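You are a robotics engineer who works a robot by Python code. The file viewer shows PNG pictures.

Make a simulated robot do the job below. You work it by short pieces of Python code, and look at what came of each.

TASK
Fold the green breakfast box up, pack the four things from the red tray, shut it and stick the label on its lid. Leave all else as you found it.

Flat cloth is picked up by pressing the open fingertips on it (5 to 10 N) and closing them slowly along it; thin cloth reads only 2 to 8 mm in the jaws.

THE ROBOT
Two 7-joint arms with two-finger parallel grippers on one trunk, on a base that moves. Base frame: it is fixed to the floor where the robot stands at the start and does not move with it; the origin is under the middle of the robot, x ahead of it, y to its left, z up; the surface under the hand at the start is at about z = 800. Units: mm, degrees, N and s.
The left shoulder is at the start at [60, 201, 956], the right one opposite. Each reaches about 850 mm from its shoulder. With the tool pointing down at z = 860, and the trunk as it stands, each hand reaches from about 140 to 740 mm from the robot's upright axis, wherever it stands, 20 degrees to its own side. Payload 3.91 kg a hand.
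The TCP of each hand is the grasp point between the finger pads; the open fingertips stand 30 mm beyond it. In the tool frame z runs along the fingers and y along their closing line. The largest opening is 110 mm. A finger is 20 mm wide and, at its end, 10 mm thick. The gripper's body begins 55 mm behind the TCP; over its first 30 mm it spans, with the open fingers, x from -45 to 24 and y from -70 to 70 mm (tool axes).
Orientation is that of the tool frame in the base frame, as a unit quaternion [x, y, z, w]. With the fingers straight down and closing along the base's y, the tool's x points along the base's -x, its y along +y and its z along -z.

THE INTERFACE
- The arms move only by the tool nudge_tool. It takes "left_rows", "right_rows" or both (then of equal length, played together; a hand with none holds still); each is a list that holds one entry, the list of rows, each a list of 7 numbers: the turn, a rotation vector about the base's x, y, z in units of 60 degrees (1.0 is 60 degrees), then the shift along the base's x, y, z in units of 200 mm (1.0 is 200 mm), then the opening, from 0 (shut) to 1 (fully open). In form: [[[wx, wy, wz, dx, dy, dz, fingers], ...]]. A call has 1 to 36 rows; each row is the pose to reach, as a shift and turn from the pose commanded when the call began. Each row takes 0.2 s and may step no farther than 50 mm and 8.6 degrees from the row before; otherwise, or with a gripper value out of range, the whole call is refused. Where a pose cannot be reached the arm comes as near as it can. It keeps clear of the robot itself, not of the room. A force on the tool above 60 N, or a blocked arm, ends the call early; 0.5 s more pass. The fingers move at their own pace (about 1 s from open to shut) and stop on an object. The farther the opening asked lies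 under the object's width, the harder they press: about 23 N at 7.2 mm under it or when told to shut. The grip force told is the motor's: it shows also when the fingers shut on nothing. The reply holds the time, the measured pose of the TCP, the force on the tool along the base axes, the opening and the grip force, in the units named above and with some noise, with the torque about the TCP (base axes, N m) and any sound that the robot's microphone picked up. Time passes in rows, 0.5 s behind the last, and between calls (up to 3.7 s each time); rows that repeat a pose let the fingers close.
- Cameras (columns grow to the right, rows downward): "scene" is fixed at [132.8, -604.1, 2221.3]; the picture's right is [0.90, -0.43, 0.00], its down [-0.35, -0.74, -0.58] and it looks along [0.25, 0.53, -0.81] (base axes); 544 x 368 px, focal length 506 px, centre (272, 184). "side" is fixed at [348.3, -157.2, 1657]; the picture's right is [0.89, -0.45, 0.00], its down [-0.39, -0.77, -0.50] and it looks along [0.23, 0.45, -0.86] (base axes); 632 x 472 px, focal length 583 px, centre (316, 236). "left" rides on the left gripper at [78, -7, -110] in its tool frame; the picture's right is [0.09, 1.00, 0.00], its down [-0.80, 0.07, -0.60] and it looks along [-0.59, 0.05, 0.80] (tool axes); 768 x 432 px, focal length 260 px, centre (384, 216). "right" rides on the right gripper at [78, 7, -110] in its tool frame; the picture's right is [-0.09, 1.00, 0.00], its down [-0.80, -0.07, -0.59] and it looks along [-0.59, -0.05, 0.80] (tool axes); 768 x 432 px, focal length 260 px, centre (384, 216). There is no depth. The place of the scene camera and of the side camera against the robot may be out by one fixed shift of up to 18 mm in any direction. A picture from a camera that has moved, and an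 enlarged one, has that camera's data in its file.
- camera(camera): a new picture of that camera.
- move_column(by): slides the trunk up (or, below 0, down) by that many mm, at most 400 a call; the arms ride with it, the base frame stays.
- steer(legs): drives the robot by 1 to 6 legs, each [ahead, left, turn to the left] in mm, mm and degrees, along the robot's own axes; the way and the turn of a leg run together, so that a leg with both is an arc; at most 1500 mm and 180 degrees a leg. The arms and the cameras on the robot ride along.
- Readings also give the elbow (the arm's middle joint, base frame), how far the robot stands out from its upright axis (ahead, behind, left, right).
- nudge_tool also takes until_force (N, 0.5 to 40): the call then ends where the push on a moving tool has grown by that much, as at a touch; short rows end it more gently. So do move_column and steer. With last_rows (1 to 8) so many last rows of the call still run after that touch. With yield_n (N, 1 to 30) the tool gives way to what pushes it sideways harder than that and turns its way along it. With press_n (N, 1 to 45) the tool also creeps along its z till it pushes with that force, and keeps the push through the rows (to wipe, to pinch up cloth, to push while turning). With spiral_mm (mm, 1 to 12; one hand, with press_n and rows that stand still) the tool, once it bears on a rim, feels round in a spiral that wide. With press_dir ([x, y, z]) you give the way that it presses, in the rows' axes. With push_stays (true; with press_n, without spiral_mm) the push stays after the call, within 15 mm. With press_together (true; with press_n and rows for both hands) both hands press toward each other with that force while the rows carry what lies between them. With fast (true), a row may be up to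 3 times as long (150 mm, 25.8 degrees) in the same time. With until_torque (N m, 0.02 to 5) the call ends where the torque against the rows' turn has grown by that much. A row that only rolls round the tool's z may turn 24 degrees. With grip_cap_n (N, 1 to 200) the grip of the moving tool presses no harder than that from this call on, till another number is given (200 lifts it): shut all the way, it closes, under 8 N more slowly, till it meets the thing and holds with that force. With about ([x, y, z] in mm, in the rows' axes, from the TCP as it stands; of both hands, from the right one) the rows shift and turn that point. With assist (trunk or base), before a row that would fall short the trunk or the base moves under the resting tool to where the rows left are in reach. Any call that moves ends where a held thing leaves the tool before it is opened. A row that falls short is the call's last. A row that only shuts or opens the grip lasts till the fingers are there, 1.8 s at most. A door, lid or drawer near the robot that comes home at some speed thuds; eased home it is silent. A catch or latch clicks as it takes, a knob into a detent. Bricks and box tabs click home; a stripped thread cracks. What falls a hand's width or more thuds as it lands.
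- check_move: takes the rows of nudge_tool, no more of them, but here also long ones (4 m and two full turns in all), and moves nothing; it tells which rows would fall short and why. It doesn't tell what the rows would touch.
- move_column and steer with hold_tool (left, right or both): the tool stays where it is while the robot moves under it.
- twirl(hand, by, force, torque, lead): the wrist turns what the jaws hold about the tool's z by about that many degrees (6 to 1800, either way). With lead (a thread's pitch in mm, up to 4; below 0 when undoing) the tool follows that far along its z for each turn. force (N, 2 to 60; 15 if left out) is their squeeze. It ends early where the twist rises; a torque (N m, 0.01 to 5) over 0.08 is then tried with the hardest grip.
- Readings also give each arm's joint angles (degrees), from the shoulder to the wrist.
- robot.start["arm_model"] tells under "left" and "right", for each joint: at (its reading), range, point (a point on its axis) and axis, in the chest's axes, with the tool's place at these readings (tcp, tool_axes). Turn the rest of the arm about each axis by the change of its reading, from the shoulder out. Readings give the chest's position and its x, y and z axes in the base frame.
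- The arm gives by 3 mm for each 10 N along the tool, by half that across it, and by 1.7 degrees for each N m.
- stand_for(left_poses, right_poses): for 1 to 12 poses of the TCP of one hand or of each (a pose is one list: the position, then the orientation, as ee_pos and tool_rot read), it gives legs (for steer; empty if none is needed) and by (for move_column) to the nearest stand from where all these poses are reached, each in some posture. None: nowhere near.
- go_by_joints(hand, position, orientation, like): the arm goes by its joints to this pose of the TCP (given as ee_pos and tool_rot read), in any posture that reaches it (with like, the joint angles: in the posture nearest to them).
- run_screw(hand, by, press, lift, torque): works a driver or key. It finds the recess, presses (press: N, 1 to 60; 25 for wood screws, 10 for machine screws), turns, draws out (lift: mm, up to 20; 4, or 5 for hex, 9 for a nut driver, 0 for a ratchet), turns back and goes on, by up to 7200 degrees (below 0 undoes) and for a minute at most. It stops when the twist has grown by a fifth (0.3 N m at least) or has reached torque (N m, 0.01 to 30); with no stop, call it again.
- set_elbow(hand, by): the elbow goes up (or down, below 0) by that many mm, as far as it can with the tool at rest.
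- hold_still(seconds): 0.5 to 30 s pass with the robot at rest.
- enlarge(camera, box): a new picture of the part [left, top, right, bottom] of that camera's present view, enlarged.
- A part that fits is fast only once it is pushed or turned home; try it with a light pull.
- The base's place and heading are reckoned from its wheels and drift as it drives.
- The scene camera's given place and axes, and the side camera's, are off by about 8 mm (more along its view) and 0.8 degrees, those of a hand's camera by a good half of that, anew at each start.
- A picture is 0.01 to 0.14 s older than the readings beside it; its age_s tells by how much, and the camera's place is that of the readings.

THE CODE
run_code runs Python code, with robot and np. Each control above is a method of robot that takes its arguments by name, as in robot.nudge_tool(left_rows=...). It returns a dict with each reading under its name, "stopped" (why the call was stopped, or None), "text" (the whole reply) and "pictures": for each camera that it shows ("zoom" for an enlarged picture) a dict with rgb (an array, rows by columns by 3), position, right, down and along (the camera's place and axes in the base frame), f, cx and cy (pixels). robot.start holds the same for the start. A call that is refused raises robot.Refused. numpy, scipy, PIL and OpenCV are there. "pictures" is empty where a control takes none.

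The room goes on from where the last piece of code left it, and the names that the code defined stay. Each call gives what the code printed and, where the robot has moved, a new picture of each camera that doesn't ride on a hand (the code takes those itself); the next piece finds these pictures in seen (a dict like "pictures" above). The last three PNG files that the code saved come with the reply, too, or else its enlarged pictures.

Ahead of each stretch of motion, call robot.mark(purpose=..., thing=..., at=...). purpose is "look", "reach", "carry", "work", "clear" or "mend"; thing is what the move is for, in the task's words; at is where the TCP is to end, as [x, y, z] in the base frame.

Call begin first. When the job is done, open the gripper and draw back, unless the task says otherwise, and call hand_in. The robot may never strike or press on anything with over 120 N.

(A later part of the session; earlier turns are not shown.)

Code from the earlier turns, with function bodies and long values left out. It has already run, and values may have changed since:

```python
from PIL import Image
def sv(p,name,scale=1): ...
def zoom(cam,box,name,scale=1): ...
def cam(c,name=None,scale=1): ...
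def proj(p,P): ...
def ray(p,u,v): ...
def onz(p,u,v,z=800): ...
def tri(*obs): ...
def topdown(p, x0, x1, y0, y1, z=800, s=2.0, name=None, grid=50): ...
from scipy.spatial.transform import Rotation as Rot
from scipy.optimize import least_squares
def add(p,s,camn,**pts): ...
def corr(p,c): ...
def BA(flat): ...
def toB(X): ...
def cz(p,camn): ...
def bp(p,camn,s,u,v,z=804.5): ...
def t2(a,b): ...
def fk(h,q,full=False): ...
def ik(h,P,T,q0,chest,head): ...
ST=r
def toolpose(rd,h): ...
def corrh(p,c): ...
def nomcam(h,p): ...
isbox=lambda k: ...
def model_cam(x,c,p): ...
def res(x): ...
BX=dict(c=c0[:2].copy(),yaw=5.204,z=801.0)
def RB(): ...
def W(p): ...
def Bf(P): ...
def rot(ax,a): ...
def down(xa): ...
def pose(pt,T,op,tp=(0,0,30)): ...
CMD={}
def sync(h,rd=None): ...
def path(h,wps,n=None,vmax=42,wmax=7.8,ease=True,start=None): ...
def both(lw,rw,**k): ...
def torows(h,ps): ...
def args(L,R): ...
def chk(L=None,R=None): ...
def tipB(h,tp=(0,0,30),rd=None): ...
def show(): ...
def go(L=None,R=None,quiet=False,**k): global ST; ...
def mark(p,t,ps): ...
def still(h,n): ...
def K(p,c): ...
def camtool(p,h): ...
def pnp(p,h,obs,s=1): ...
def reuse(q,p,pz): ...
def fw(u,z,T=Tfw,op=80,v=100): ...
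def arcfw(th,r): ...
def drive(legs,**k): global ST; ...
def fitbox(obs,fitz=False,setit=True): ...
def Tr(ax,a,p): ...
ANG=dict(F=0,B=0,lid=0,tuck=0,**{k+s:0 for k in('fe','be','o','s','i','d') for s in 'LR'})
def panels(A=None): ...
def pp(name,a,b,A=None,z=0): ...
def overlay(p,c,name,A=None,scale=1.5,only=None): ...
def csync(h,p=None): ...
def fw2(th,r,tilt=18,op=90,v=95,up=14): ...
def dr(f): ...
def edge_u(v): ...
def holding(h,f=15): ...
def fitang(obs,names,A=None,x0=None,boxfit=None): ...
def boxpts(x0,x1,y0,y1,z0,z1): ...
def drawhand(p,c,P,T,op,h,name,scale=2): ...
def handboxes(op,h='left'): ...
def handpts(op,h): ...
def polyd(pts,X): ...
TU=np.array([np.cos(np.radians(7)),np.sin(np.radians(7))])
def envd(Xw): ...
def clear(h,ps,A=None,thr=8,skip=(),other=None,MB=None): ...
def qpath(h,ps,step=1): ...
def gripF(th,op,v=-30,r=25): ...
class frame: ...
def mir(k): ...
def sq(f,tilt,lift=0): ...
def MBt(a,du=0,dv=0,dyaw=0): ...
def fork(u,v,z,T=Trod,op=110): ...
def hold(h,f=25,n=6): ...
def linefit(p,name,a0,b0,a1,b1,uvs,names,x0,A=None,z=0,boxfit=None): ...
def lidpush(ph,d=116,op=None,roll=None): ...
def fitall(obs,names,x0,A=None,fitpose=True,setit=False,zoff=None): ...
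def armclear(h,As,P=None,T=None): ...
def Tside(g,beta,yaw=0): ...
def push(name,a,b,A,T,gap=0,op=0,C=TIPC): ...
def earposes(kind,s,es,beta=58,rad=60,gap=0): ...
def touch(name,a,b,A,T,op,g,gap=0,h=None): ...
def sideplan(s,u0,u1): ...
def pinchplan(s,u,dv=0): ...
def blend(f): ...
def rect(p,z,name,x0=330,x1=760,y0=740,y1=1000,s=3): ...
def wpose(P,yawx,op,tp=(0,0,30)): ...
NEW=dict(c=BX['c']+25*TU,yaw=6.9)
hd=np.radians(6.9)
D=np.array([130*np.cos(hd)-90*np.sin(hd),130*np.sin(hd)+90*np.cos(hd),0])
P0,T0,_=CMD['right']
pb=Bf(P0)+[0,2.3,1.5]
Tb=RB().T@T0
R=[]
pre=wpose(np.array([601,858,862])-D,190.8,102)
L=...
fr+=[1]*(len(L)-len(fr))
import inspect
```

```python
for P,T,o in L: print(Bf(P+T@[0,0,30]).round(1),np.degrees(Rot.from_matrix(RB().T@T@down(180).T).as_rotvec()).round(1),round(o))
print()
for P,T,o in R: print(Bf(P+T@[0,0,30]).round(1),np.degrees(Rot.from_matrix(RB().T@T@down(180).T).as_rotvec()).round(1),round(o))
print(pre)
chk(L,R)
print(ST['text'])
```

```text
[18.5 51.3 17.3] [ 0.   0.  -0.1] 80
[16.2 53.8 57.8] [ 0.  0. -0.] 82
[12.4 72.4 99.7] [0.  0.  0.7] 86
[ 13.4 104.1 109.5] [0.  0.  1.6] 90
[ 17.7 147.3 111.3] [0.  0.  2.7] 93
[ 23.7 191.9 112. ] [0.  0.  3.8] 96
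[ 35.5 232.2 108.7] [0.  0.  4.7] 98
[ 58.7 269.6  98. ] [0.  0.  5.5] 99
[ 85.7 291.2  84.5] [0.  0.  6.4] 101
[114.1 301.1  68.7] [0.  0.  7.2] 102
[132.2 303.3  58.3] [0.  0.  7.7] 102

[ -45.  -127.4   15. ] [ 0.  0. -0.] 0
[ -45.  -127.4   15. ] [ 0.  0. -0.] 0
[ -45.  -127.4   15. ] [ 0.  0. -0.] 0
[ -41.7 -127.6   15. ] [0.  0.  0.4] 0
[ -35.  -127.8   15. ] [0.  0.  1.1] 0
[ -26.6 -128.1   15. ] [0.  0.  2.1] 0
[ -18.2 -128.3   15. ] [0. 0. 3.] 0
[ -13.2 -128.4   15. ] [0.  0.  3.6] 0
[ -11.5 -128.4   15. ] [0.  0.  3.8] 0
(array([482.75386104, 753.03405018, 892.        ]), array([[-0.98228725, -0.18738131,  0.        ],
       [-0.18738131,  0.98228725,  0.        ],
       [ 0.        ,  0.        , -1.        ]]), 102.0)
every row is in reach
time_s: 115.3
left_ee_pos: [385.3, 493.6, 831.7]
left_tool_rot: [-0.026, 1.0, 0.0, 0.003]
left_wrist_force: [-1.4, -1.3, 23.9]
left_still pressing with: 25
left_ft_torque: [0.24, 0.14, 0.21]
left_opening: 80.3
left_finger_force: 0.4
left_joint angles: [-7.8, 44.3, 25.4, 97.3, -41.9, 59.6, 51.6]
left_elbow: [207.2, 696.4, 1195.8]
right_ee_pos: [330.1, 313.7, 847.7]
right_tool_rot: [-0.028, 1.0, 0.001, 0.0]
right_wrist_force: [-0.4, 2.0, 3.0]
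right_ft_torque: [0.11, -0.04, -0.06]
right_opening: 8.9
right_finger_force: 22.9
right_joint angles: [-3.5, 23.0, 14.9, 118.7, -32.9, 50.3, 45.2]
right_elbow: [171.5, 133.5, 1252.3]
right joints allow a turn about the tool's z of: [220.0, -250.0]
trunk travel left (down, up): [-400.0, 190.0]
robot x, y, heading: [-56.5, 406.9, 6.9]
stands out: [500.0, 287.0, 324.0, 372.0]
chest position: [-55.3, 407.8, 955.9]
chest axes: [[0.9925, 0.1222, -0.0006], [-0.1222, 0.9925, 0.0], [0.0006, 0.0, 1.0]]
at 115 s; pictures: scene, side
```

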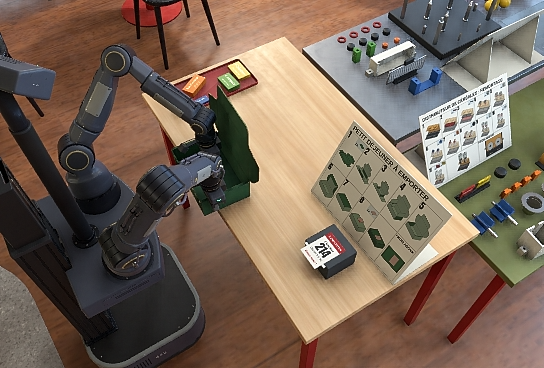

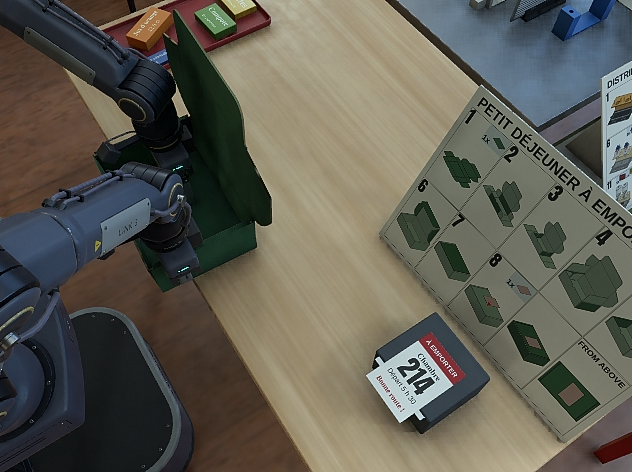

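```python
clear('left',L,thr=10)
mark('reach','compote on the red tray (right hand slides the box back onto the table)',L[-1])
go(L,R)
BX.update(NEW)
pl=cam('left','l.png',1.5); pr=cam('right','r.png',1.5)
overlay(cam('side'),'side','s.png',scale=2)
```

```text
left near: {}
stopped: None | ["left joints allow a turn about the tool's z of: [200.0, -200.0]", "right joints allow a turn about the tool's z of: [220.0, -240.0]"]
left tipB [132.4 304.1  55.1] err [ 0.1  0.9 -3.2] [-0.2 -0.2 -0.5] F [-0.2  0.3 -0.9] M [-0.01  0.01  0.  ] op 101.0 0.0 q [14.8, 42.2, 22.2, 67.8, -35.8, 75.8, 15.6]
right tipB [ -10.5 -126.7   14.1] err [ 1.1  1.7 -0.9] [-0.   0.2 -0.2] F [ 0.5  0.2 -1.4] M [-0.05  0.04  0.02] op 8.9 22.7 q [-2.2, 26.4, 14.9, 112.4, -32.9, 53.1, 39.0]
at 119 s; pictures: scene, side, l.png, r.png, s.png
```

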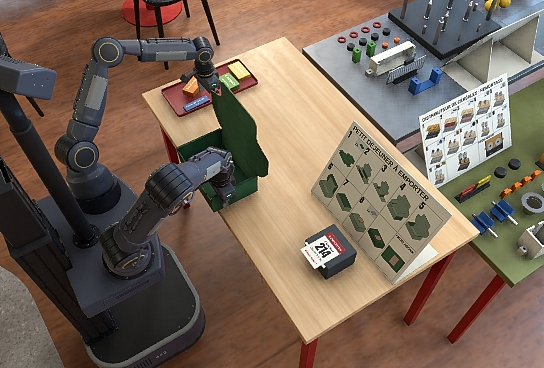

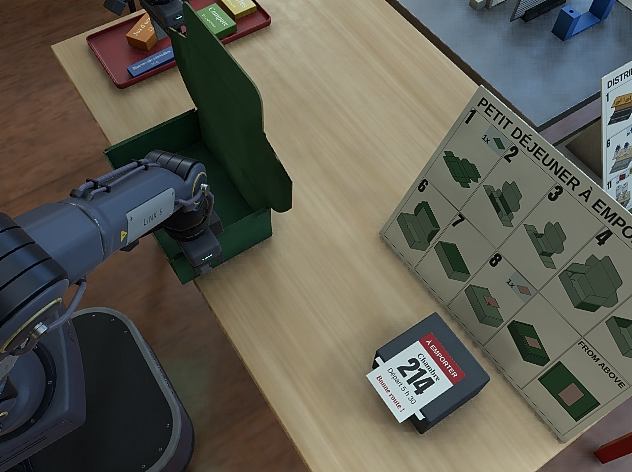

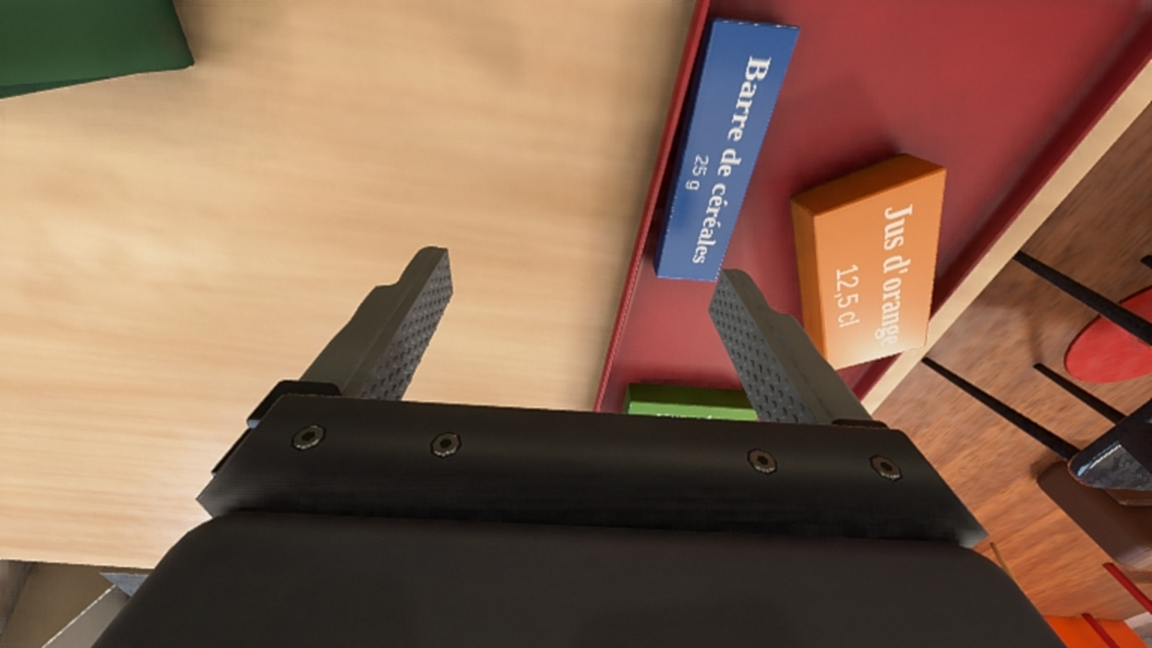

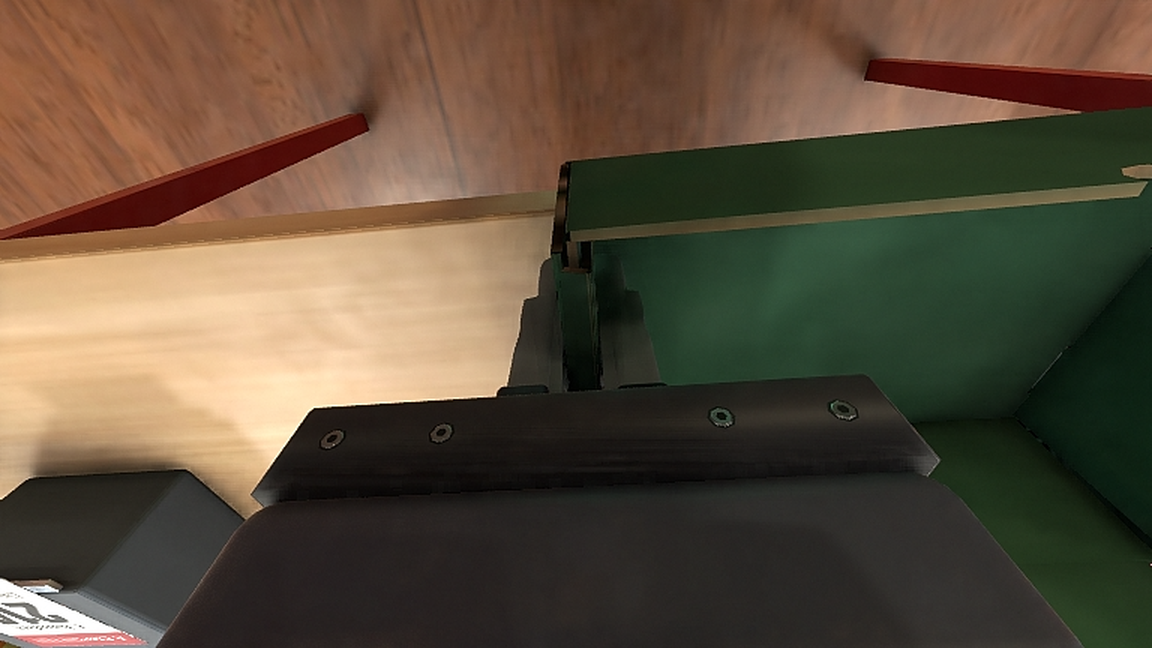

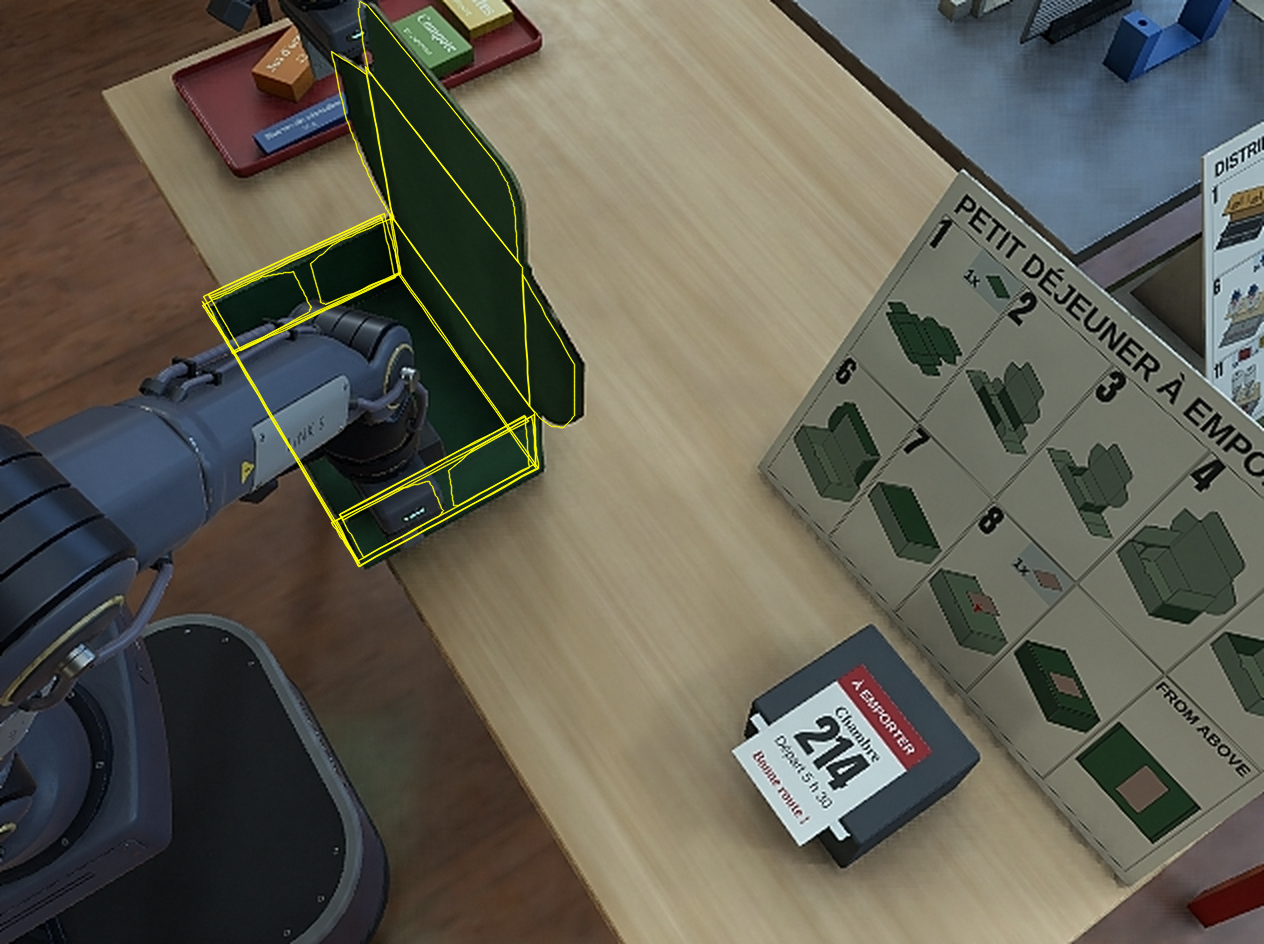

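```python
plA=pl; 
zA1=zoom('left',[400,0,700,260],'zA1.png',1)
Pr_,Tr0_=camtool(pr,'right'); boxInHand=(Tr0_.T@(W([0,0,0])-Pr_), Tr0_.T@RB())
robot.mark(purpose='carry',thing='green breakfast box, fully onto the table next to the red tray',at=[round(float(x),1) for x in CMD['right'][0]+D])
a,b=drive([[130,90,0]])
pl=cam('left','l.png',1.5); pr=cam('right','r.png',1.5)
csync('left',pl); csync('right',pr)
P_,T_=camtool(pr,'right'); c_=P_+T_@boxInHand[0]; R_=T_@boxInHand[1]
BX.update(c=c_[:2],yaw=np.degrees(np.arctan2(R_[1,0],R_[0,0]))); print(BX,c_)
show()
overlay(cam('side'),'side','s.png',scale=2)
```

```text
zA1.png (432, 768, 3) {'position': array([407.2, 733.5, 998.5]), 'right': array([-0.2668,  0.9638, -0.0026]), 'down': array([0.7733, 0.2157, 0.5963]), 'along': array([ 0.5752,  0.157 , -0.8028]), 'f': 431.8, 'cx': 130.0, 'cy': 358.9, 'age_s': 0.023}
stopped None [] [58.5, 510.9, 6.9]
{'c': array([509.97224965, 550.86210865]), 'yaw': np.float64(6.9974308197251425), 'z': 803.7} [509.97224965 550.86210865 803.05561515]
left tipB [128.6 295.2  55.3] err [1.  1.4 0. ] [ 0.  -0.1  0. ] F [-0.1  1.1 -0.3] M [ 0.04 -0.01  0.  ] op 101.0 0.1 q [14.9, 42.2, 22.2, 67.9, -35.8, 75.8, 15.6]
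right tipB [ -45.2 -125.1   14. ] err [-1.3  1.1 -0.4] [-0.   0.1 -0.1] F [ 0.3  0.8 -0.3] M [0.   0.03 0.05] op 8.9 22.5 q [-2.2, 26.3, 15.0, 112.4, -32.9, 53.0, 38.9]
at 121 s; pictures: scene, side, l.png, r.png, s.png
```

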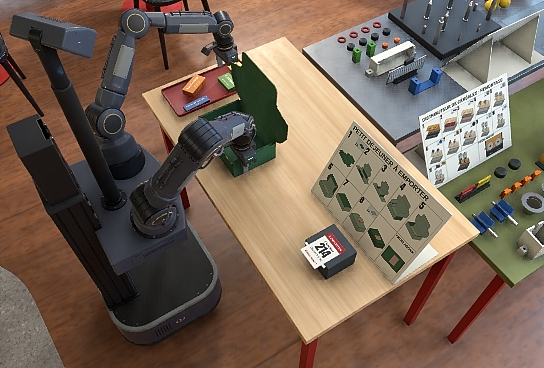

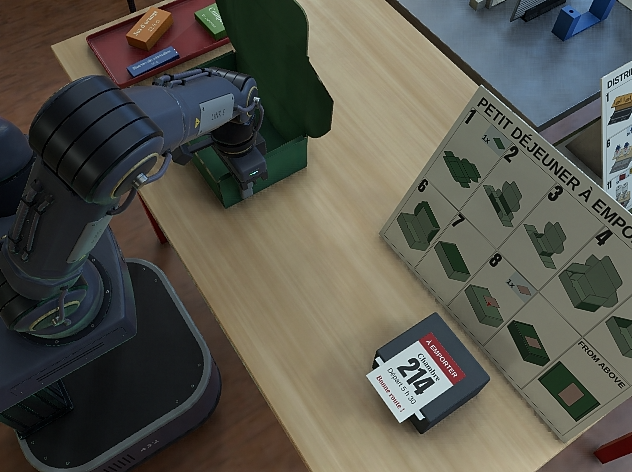

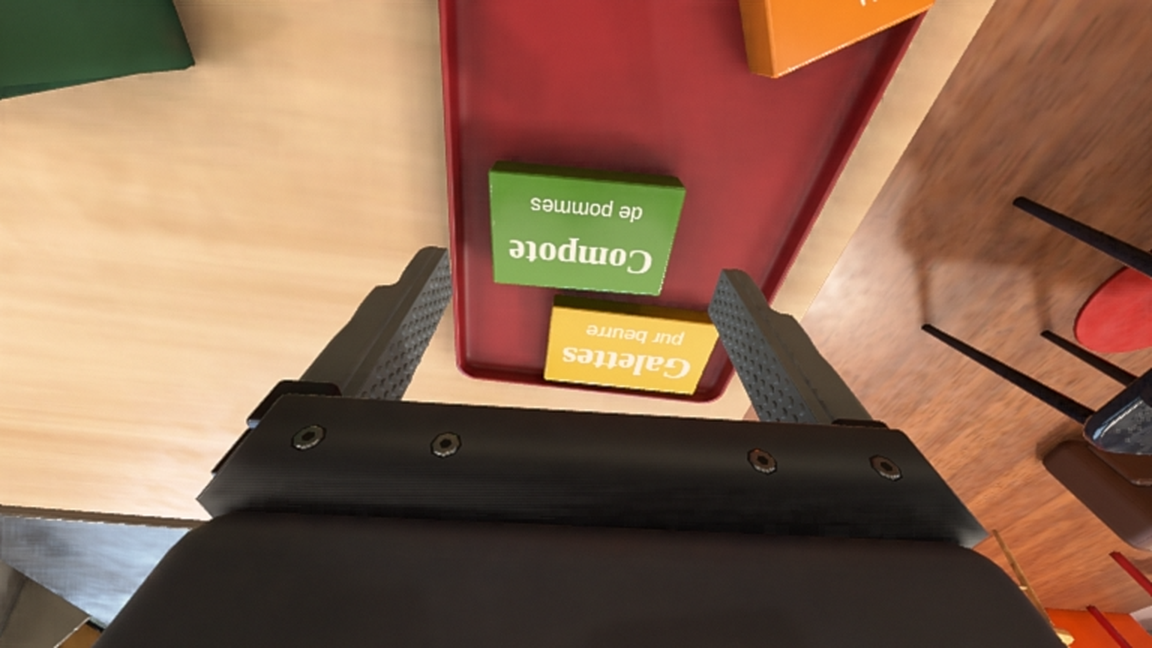

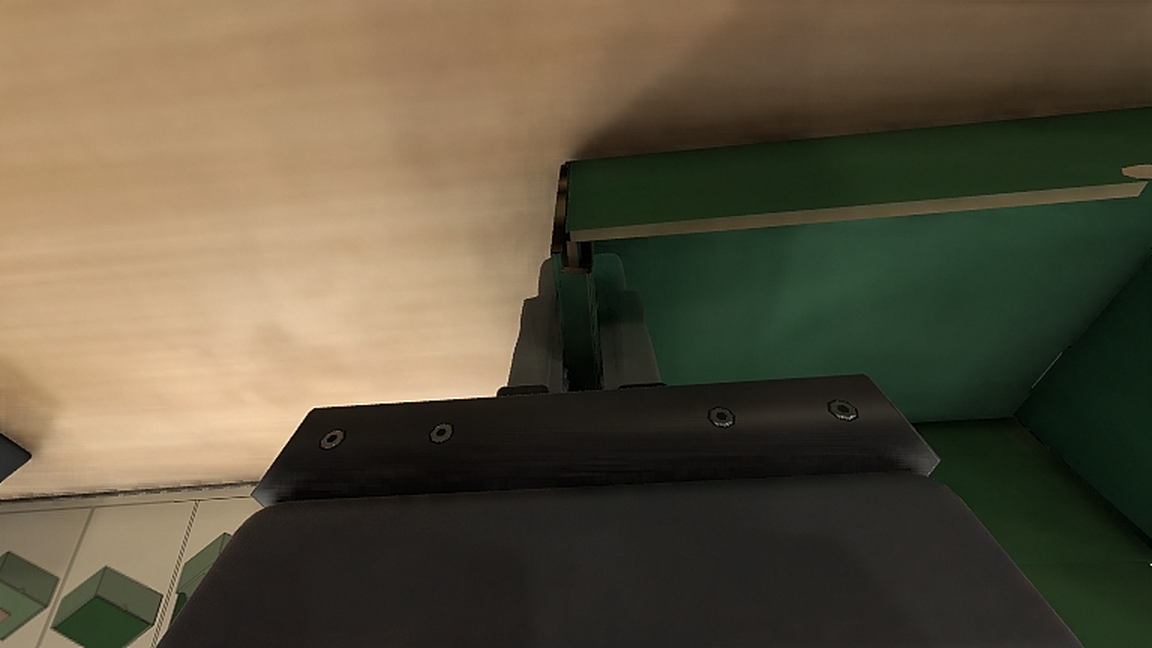

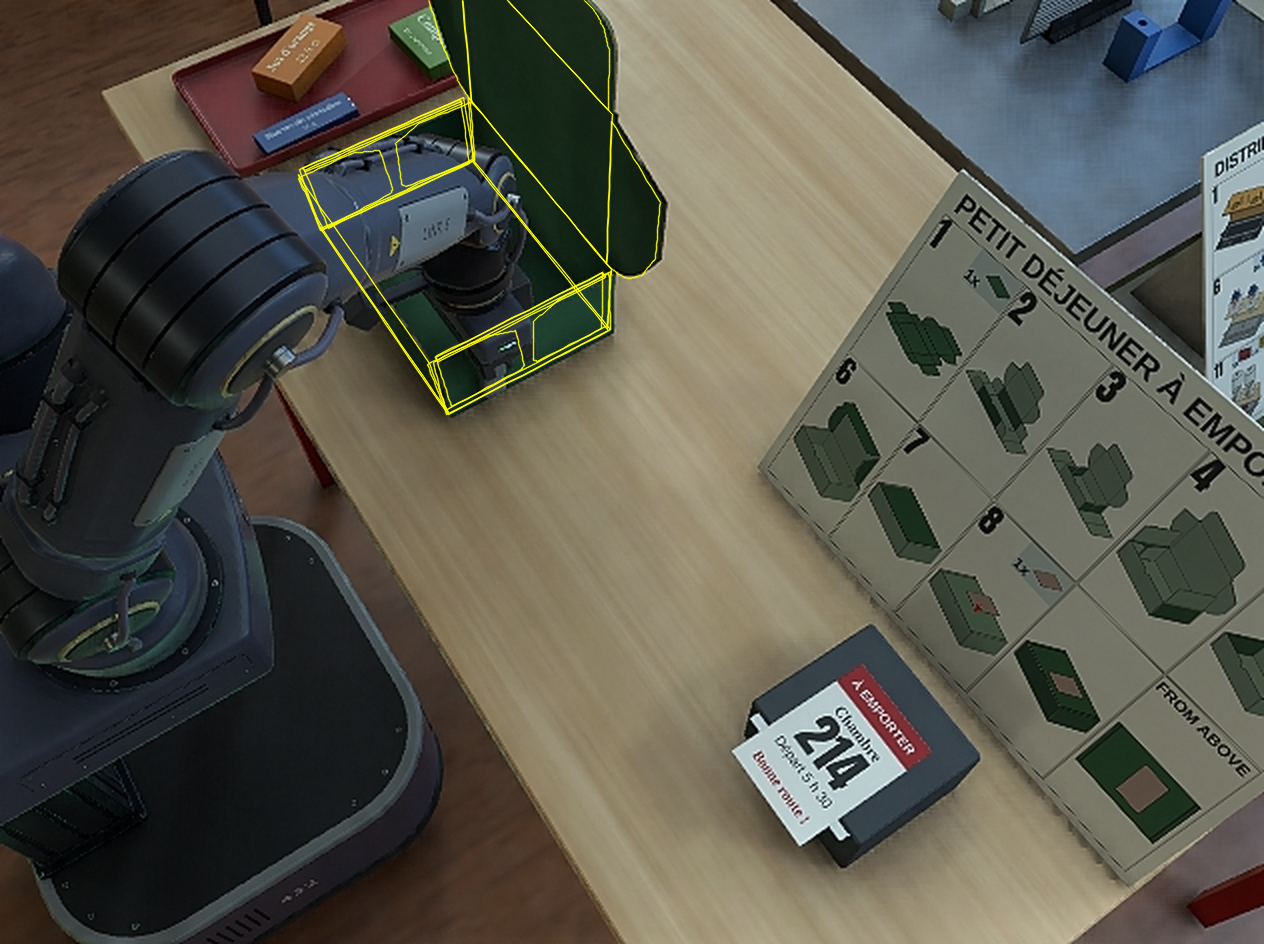

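```python
plB=pl
zB=zoom('left',[280,90,520,280],'zB.png',2)
sv(zA1,'zA1.png',1.5)
```

```text
zB.png (432, 768, 3) {'position': array([525. , 837.6, 998.9]), 'right': array([-0.2675,  0.9635, -0.0044]), 'down': array([0.7737, 0.2176, 0.5951]), 'along': array([ 0.5743,  0.1558, -0.8037]), 'f': 590.9, 'cx': 347.6, 'cy': 286.5, 'age_s': 0.034}
at 121 s; pictures: zB.png, zA1.png
```

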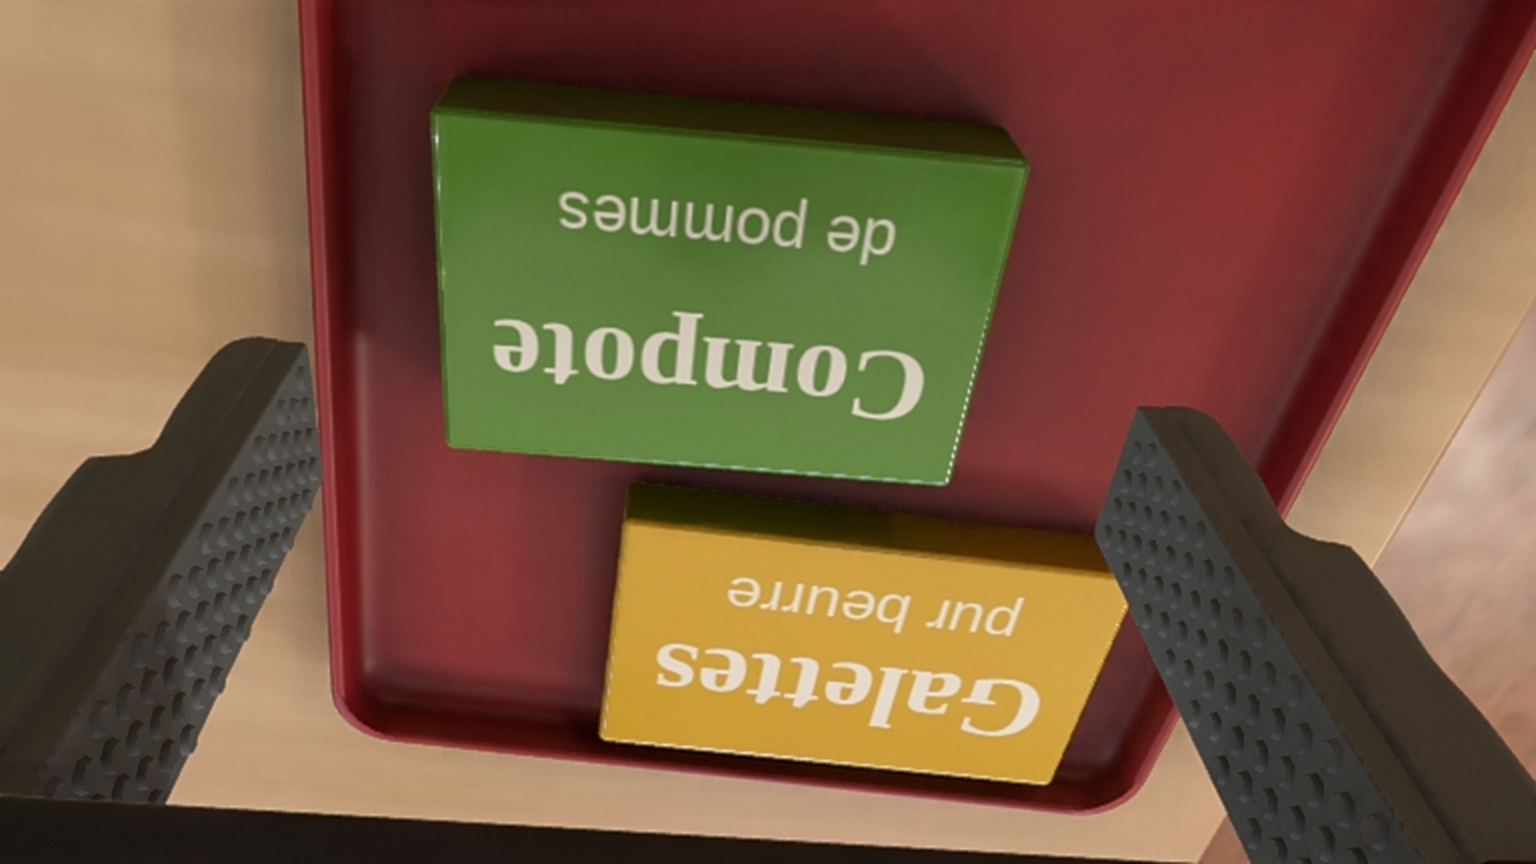

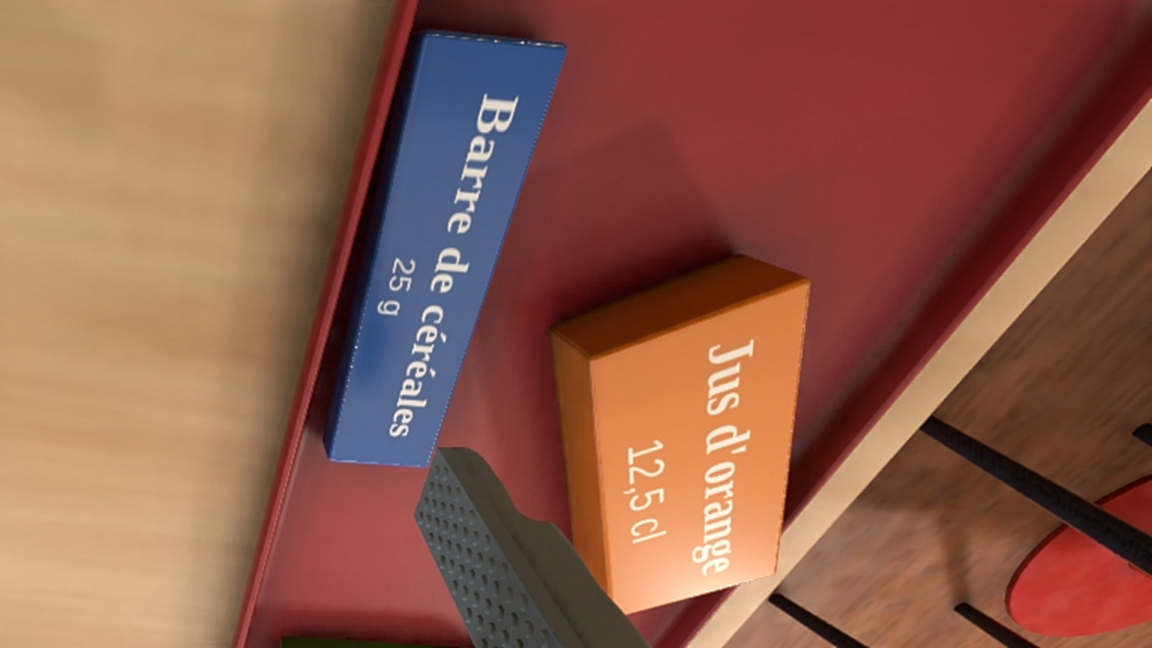

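```python
kB=K(zB,'left'); kA=K(zA1,'left'); kpB=K(plB,'left'); kpA=K(plA,'left')
def cub(x,sx,sy,top,zf):
    c=np.array([x[0],x[1],zf]); return c+rot('z',x[2])@np.array([sx*x[3]/2,sy*x[4]/2,x[5]*top])
def fitc(obs,x0,zf):
    s=least_squares(lambda x:np.concatenate([proj(p,cub(x,sx,sy,t,zf))-np.array([u,v])/sc for p,sc,sx,sy,t,u,v in obs]),x0); return s.x,np.sqrt(np.mean(s.fun**2))
OB={'comp':([(kB,2,-1,-1,1,431,109),(kB,2,-1,1,1,1030,160),(kB,2,1,1,1,950,487),(kB,2,1,-1,1,446,447),(kB,2,-1,-1,0,455,76),(kB,2,-1,1,0,1005,126),(kA,1.5,-1,-1,0,283,636)],[601,858,10,54,84,18]),
'gal':([(kB,2,-1,-1,1,623,520),(kB,2,1,-1,1,599,741),(kB,2,1,1,1,1051,785),(kB,2,-1,-1,0,630,484)],[664,905,10,53,90,15]),
'juice':([(kA,1.5,-1,-1,1,591,360),(kA,1.5,-1,1,1,810,279),(kA,1.5,1,1,1,776,574),(kA,1.5,-1,-1,0,551,329),(kA,1.5,-1,1,0,738,254),(kpB,1.5,1,-1,1,775,78),(kpB,1.5,1,-1,0,751,70)],[468,895,39,99,49,25]),
'bar':([(kA,1.5,-1,-1,1,423,31),(kA,1.5,-1,1,1,567,43),(kA,1.5,1,1,1,429,467),(kA,1.5,1,-1,1,329,461),(kA,1.5,1,-1,0,323,438)],[443,801,11,103,31,13])}
for zf in (798,800,802,804):
    print(zf)
    for k,(o,x0) in OB.items():
        x,r=fitc(o,x0,zf); print('  ',k,x.round(1),round(r,2))
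for z in(813,):
    print([onz(kB,u/2,v/2,z).round(1) for u,v in[(301,0),(329,690),(333,0),(1535,30),(1140,780),(400,741),(1070,814)]])
print(tri((kpA,1000/1.5,0),(kpB,1000/1.5,0)) if 0 else '')
```

```text
798
   comp [602.7 857.9  10.7  55.1  85.6  19. ] 2.16
   gal [669.  905.8   8.2  56.   97.5  12.5] 0.44
   juice [467.1 896.5  38.2  97.7  50.5  26.7] 1.62
   bar [441.9 801.8  11.6 105.2  31.4  14.9] 0.25
800
   comp [602.  857.6  10.7  54.5  84.7  18.8] 1.75
   gal [667.5 905.1   8.2  55.4  96.5  12.4] 0.44
   juice [467.  895.5  38.4  98.   50.1  25.9] 1.46
   bar [441.6 801.1  11.6 104.1  31.1  14.8] 0.25
802
   comp [601.2 857.4  10.7  54.   83.9  18.7] 1.43
   gal [666.  904.3   8.2  54.8  95.4  12.3] 0.44
   juice [466.9 894.4  38.5  98.2  49.7  25.2] 1.44
   bar [441.2 800.4  11.6 103.   30.8  14.6] 0.25
804
   comp [600.4 857.1  10.7  53.4  83.   18.5] 1.26
   gal [664.6 903.6   8.2  54.2  94.4  12.1] 0.44
   juice [466.8 893.4  38.6  98.5  49.4  24.5] 1.56
   bar [440.9 799.6  11.6 101.9  30.4  14.5] 0.25
[array([575.4, 790.6, 813. ]), array([702.6, 805.9, 813. ]), array([574.2, 794.8, 813. ]), array([533.3, 955.2, 813. ]), array([680.7, 973.6, 813. ]), array([712.8, 821.4, 813. ]), array([694.4, 964.1, 813. ])]
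at 121 s; pictures: none, as the robot has not moved
```

```python
Pl_,Tl_=camtool(zB,'left')
print('tips px',[ (2*proj(kB,Pl_+Tl_@[10,s*50.5,30])).round(0) for s in(-1,1)], 'seen (303,343),(1140,407)')
print(CMD['left'][0],np.degrees(Rot.from_matrix(CMD['left'][1]@down(190.7).T).as_rotvec()))
gC=np.array([601.0,858.2,808.5])
L=path('left',[wpose(gC+[0,0,22],190.7,94),wpose(gC,190.7,94)],n=4)
L+= [wpose(gC,190.7,o) for o in(84,74,74,74)]
P,T,_=CMD['right']
R=[(P+[0,0,-2],T,0),(P+[0,0,-4],T,0),(P+[0,0,-4],T,0),(P+[0,0,-4],T,0),(P+[0,0,-3],T,30),(P+[0,0,-1],T,30),(P+[0,0,0],T,30),(P+[0,0,0],T,30)]
chk(L,R)
```

```text
tips px [array([312., 332.]), array([1138.,  402.])] seen (303,343),(1140,407)
[600.6624405  858.11190832 888.95702971] [-0.23265628 -0.10778952 -0.30492294]
every row is in reach
at 121 s; pictures: scene, side
```

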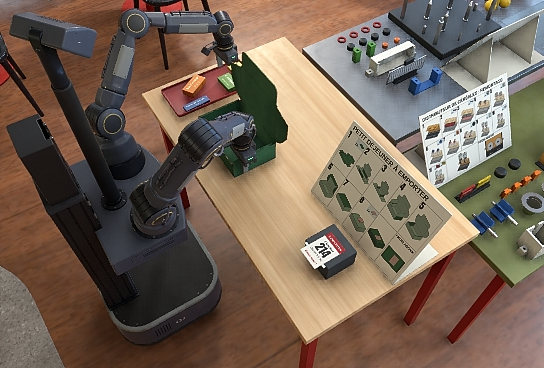

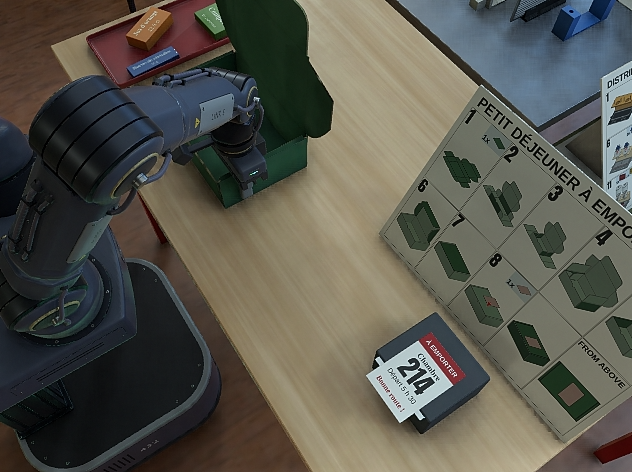

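```python
L=[(p,t,94 if i<4 else o) for i,(p,t,o) in enumerate(L)]
mark('reach','compote (right hand presses the right wall tabs home)',L[-1])
go(L,R)
pl=cam('left','l.png',1.5); pr=cam('right','r.png',1.5)
```

```text
stopped: None | ["left joints allow a turn about the tool's z of: [200.0, -200.0]", "right joints allow a turn about the tool's z of: [220.0, -240.0]"]
left tipB [128.4 296.    6.5] err [0.7 2.  1.7] [0.  0.  0.2] F [ 0.9 -0.2  5. ] M [-0.01  0.05 -0.01] op 84.3 20.6 q [15.8, 45.5, 20.3, 70.8, -37.1, 69.5, 17.1]
right tipB [ -44.3 -126.    14.9] err [-0.5  0.1  0.5] [ 0.1 -0.1  0. ] F [0.  0.  0.1] M [0.   0.   0.02] op 29.7 0.1 q [-2.2, 26.3, 14.9, 112.4, -33.0, 52.9, 38.9]
at 123 s; pictures: scene, side, l.png, r.png
```

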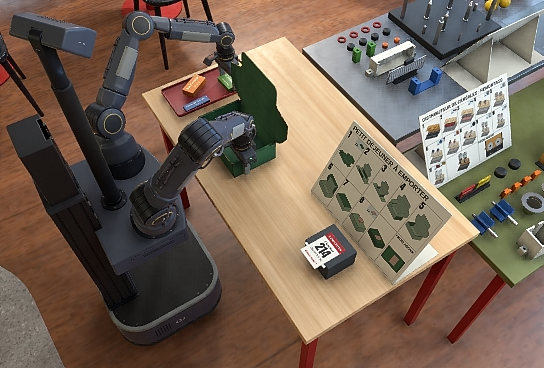

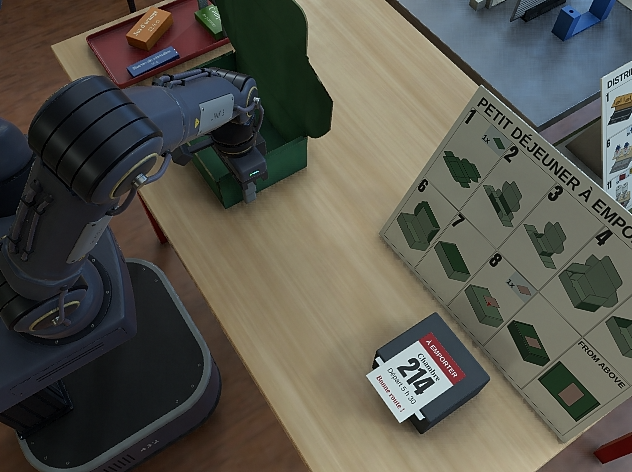

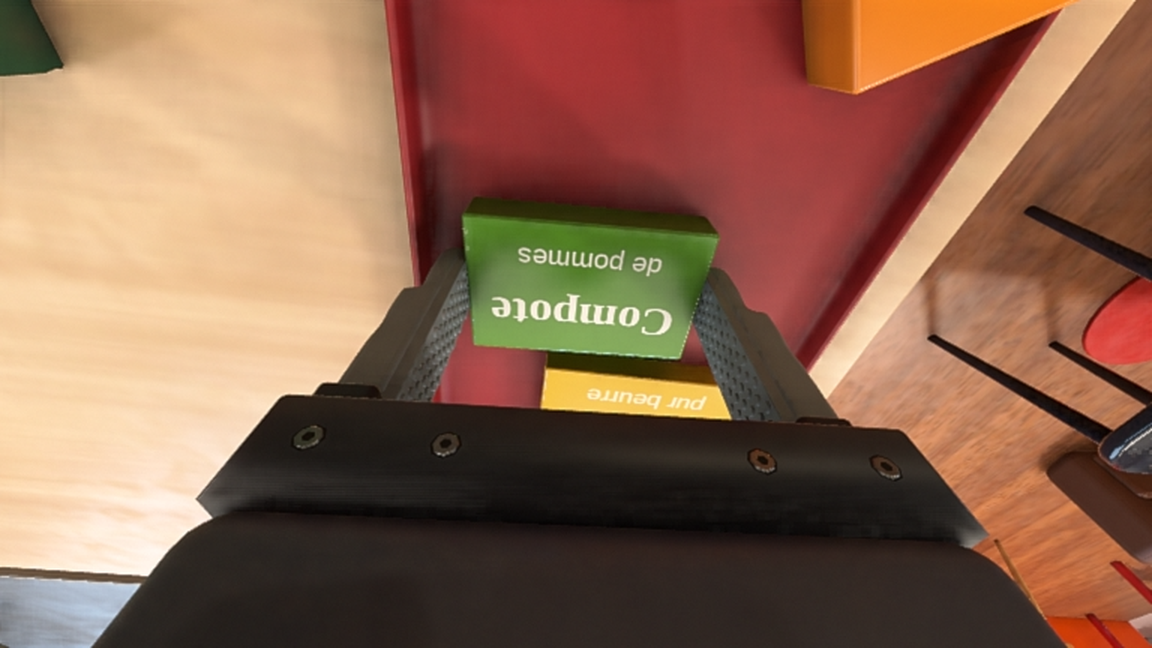

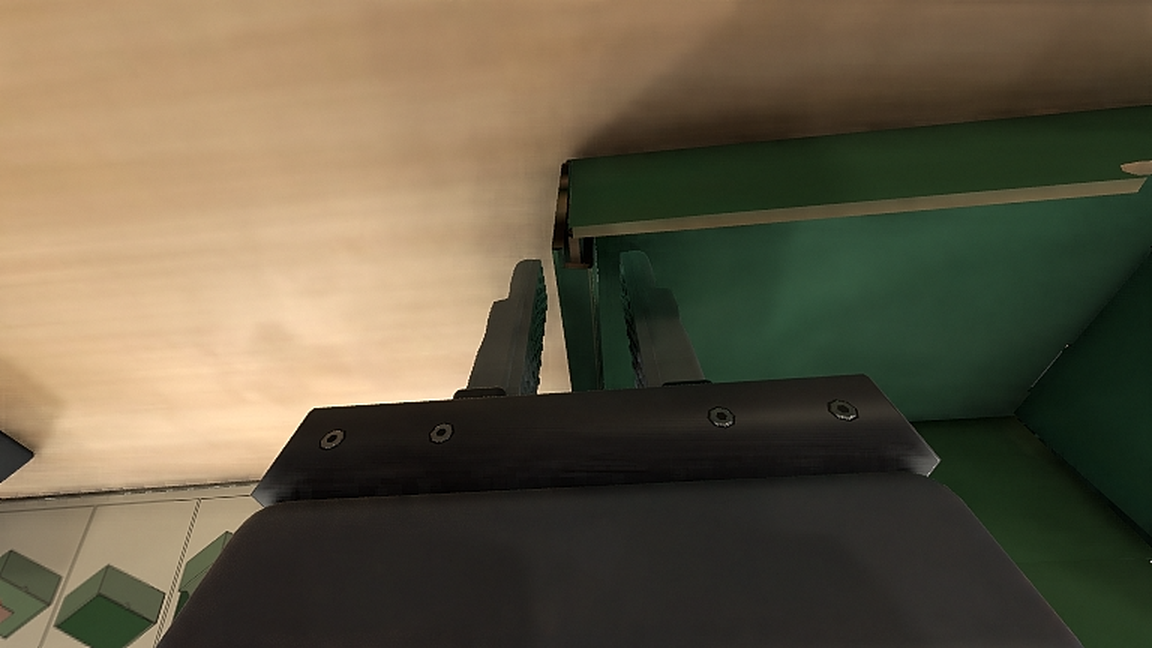

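```python
print(ST['text'])
def bright(p,name,scale=2,g=0.55):
    a=(255*(p['rgb']/255.)**g).astype('uint8'); Image.fromarray(a).resize((int(a.shape[1]*scale),int(a.shape[0]*scale)),Image.LANCZOS).save(name)
z=zoom('right',[320,130,480,280],'z.png',2); bright(z,'z.png')
z2=zoom('side',[170,110,340,230],'z2.png',2); bright(z2,'z2.png')
```

```text
time_s: 122.5
left_ee_pos: [601.4, 860.3, 840.2]
left_tool_rot: [-0.095, 0.995, 0.0, 0.0]
left_wrist_force: [0.9, -0.1, 5.0]
left_ft_torque: [-0.02, 0.05, -0.01]
left_opening: 84.3
left_finger_force: 20.6
left_joint angles: [15.8, 45.5, 20.3, 70.8, -37.1, 69.5, 17.1]
left_elbow: [307.3, 891.7, 1155.3]
right_ee_pos: [481.4, 420.4, 848.6]
right_tool_rot: [-0.06, 0.998, 0.0, -0.001]
right_wrist_force: [0.0, 0.0, 0.1]
right_ft_torque: [0.0, 0.0, 0.02]
right_opening: 29.7
right_finger_force: 0.1
right_joint angles: [-2.2, 26.3, 14.9, 112.4, -33.0, 52.9, 38.9]
right_elbow: [305.6, 242.5, 1242.0]
left joints allow a turn about the tool's z of: [200.0, -200.0]
right joints allow a turn about the tool's z of: [220.0, -240.0]
trunk travel left (down, up): [-399.0, 191.0]
robot x, y, heading: [58.5, 510.8, 6.9]
stands out: [624.0, 287.0, 418.0, 371.0]
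chest position: [63.2, 512.9, 955.7]
chest axes: [[0.9924, 0.1234, -0.0019], [-0.1234, 0.9924, -0.0002], [0.0019, 0.0004, 1.0]]
z.png (432, 768, 3) {'position': array([403.4, 418.8, 959.2]), 'right': array([-3.180e-02,  9.995e-01, -9.000e-04]), 'down': array([0.8048, 0.0262, 0.593 ]), 'along': array([ 0.5928,  0.0182, -0.8052]), 'f': 748.5, 'cx': 337.9, 'cy': 247.7, 'age_s': 0.033}
z2.png (472, 632, 3) {'position': array([ 348.3, -157.2, 1657. ]), 'right': array([ 0.8918, -0.4524,  0.    ]), 'down': array([-0.391 , -0.7708, -0.503 ]), 'along': array([ 0.2275,  0.4486, -0.8643]), 'f': 2167.3, 'cx': 542.8, 'cy': 481.4, 'age_s': 0.083}
at 123 s; pictures: z.png, z2.png
```

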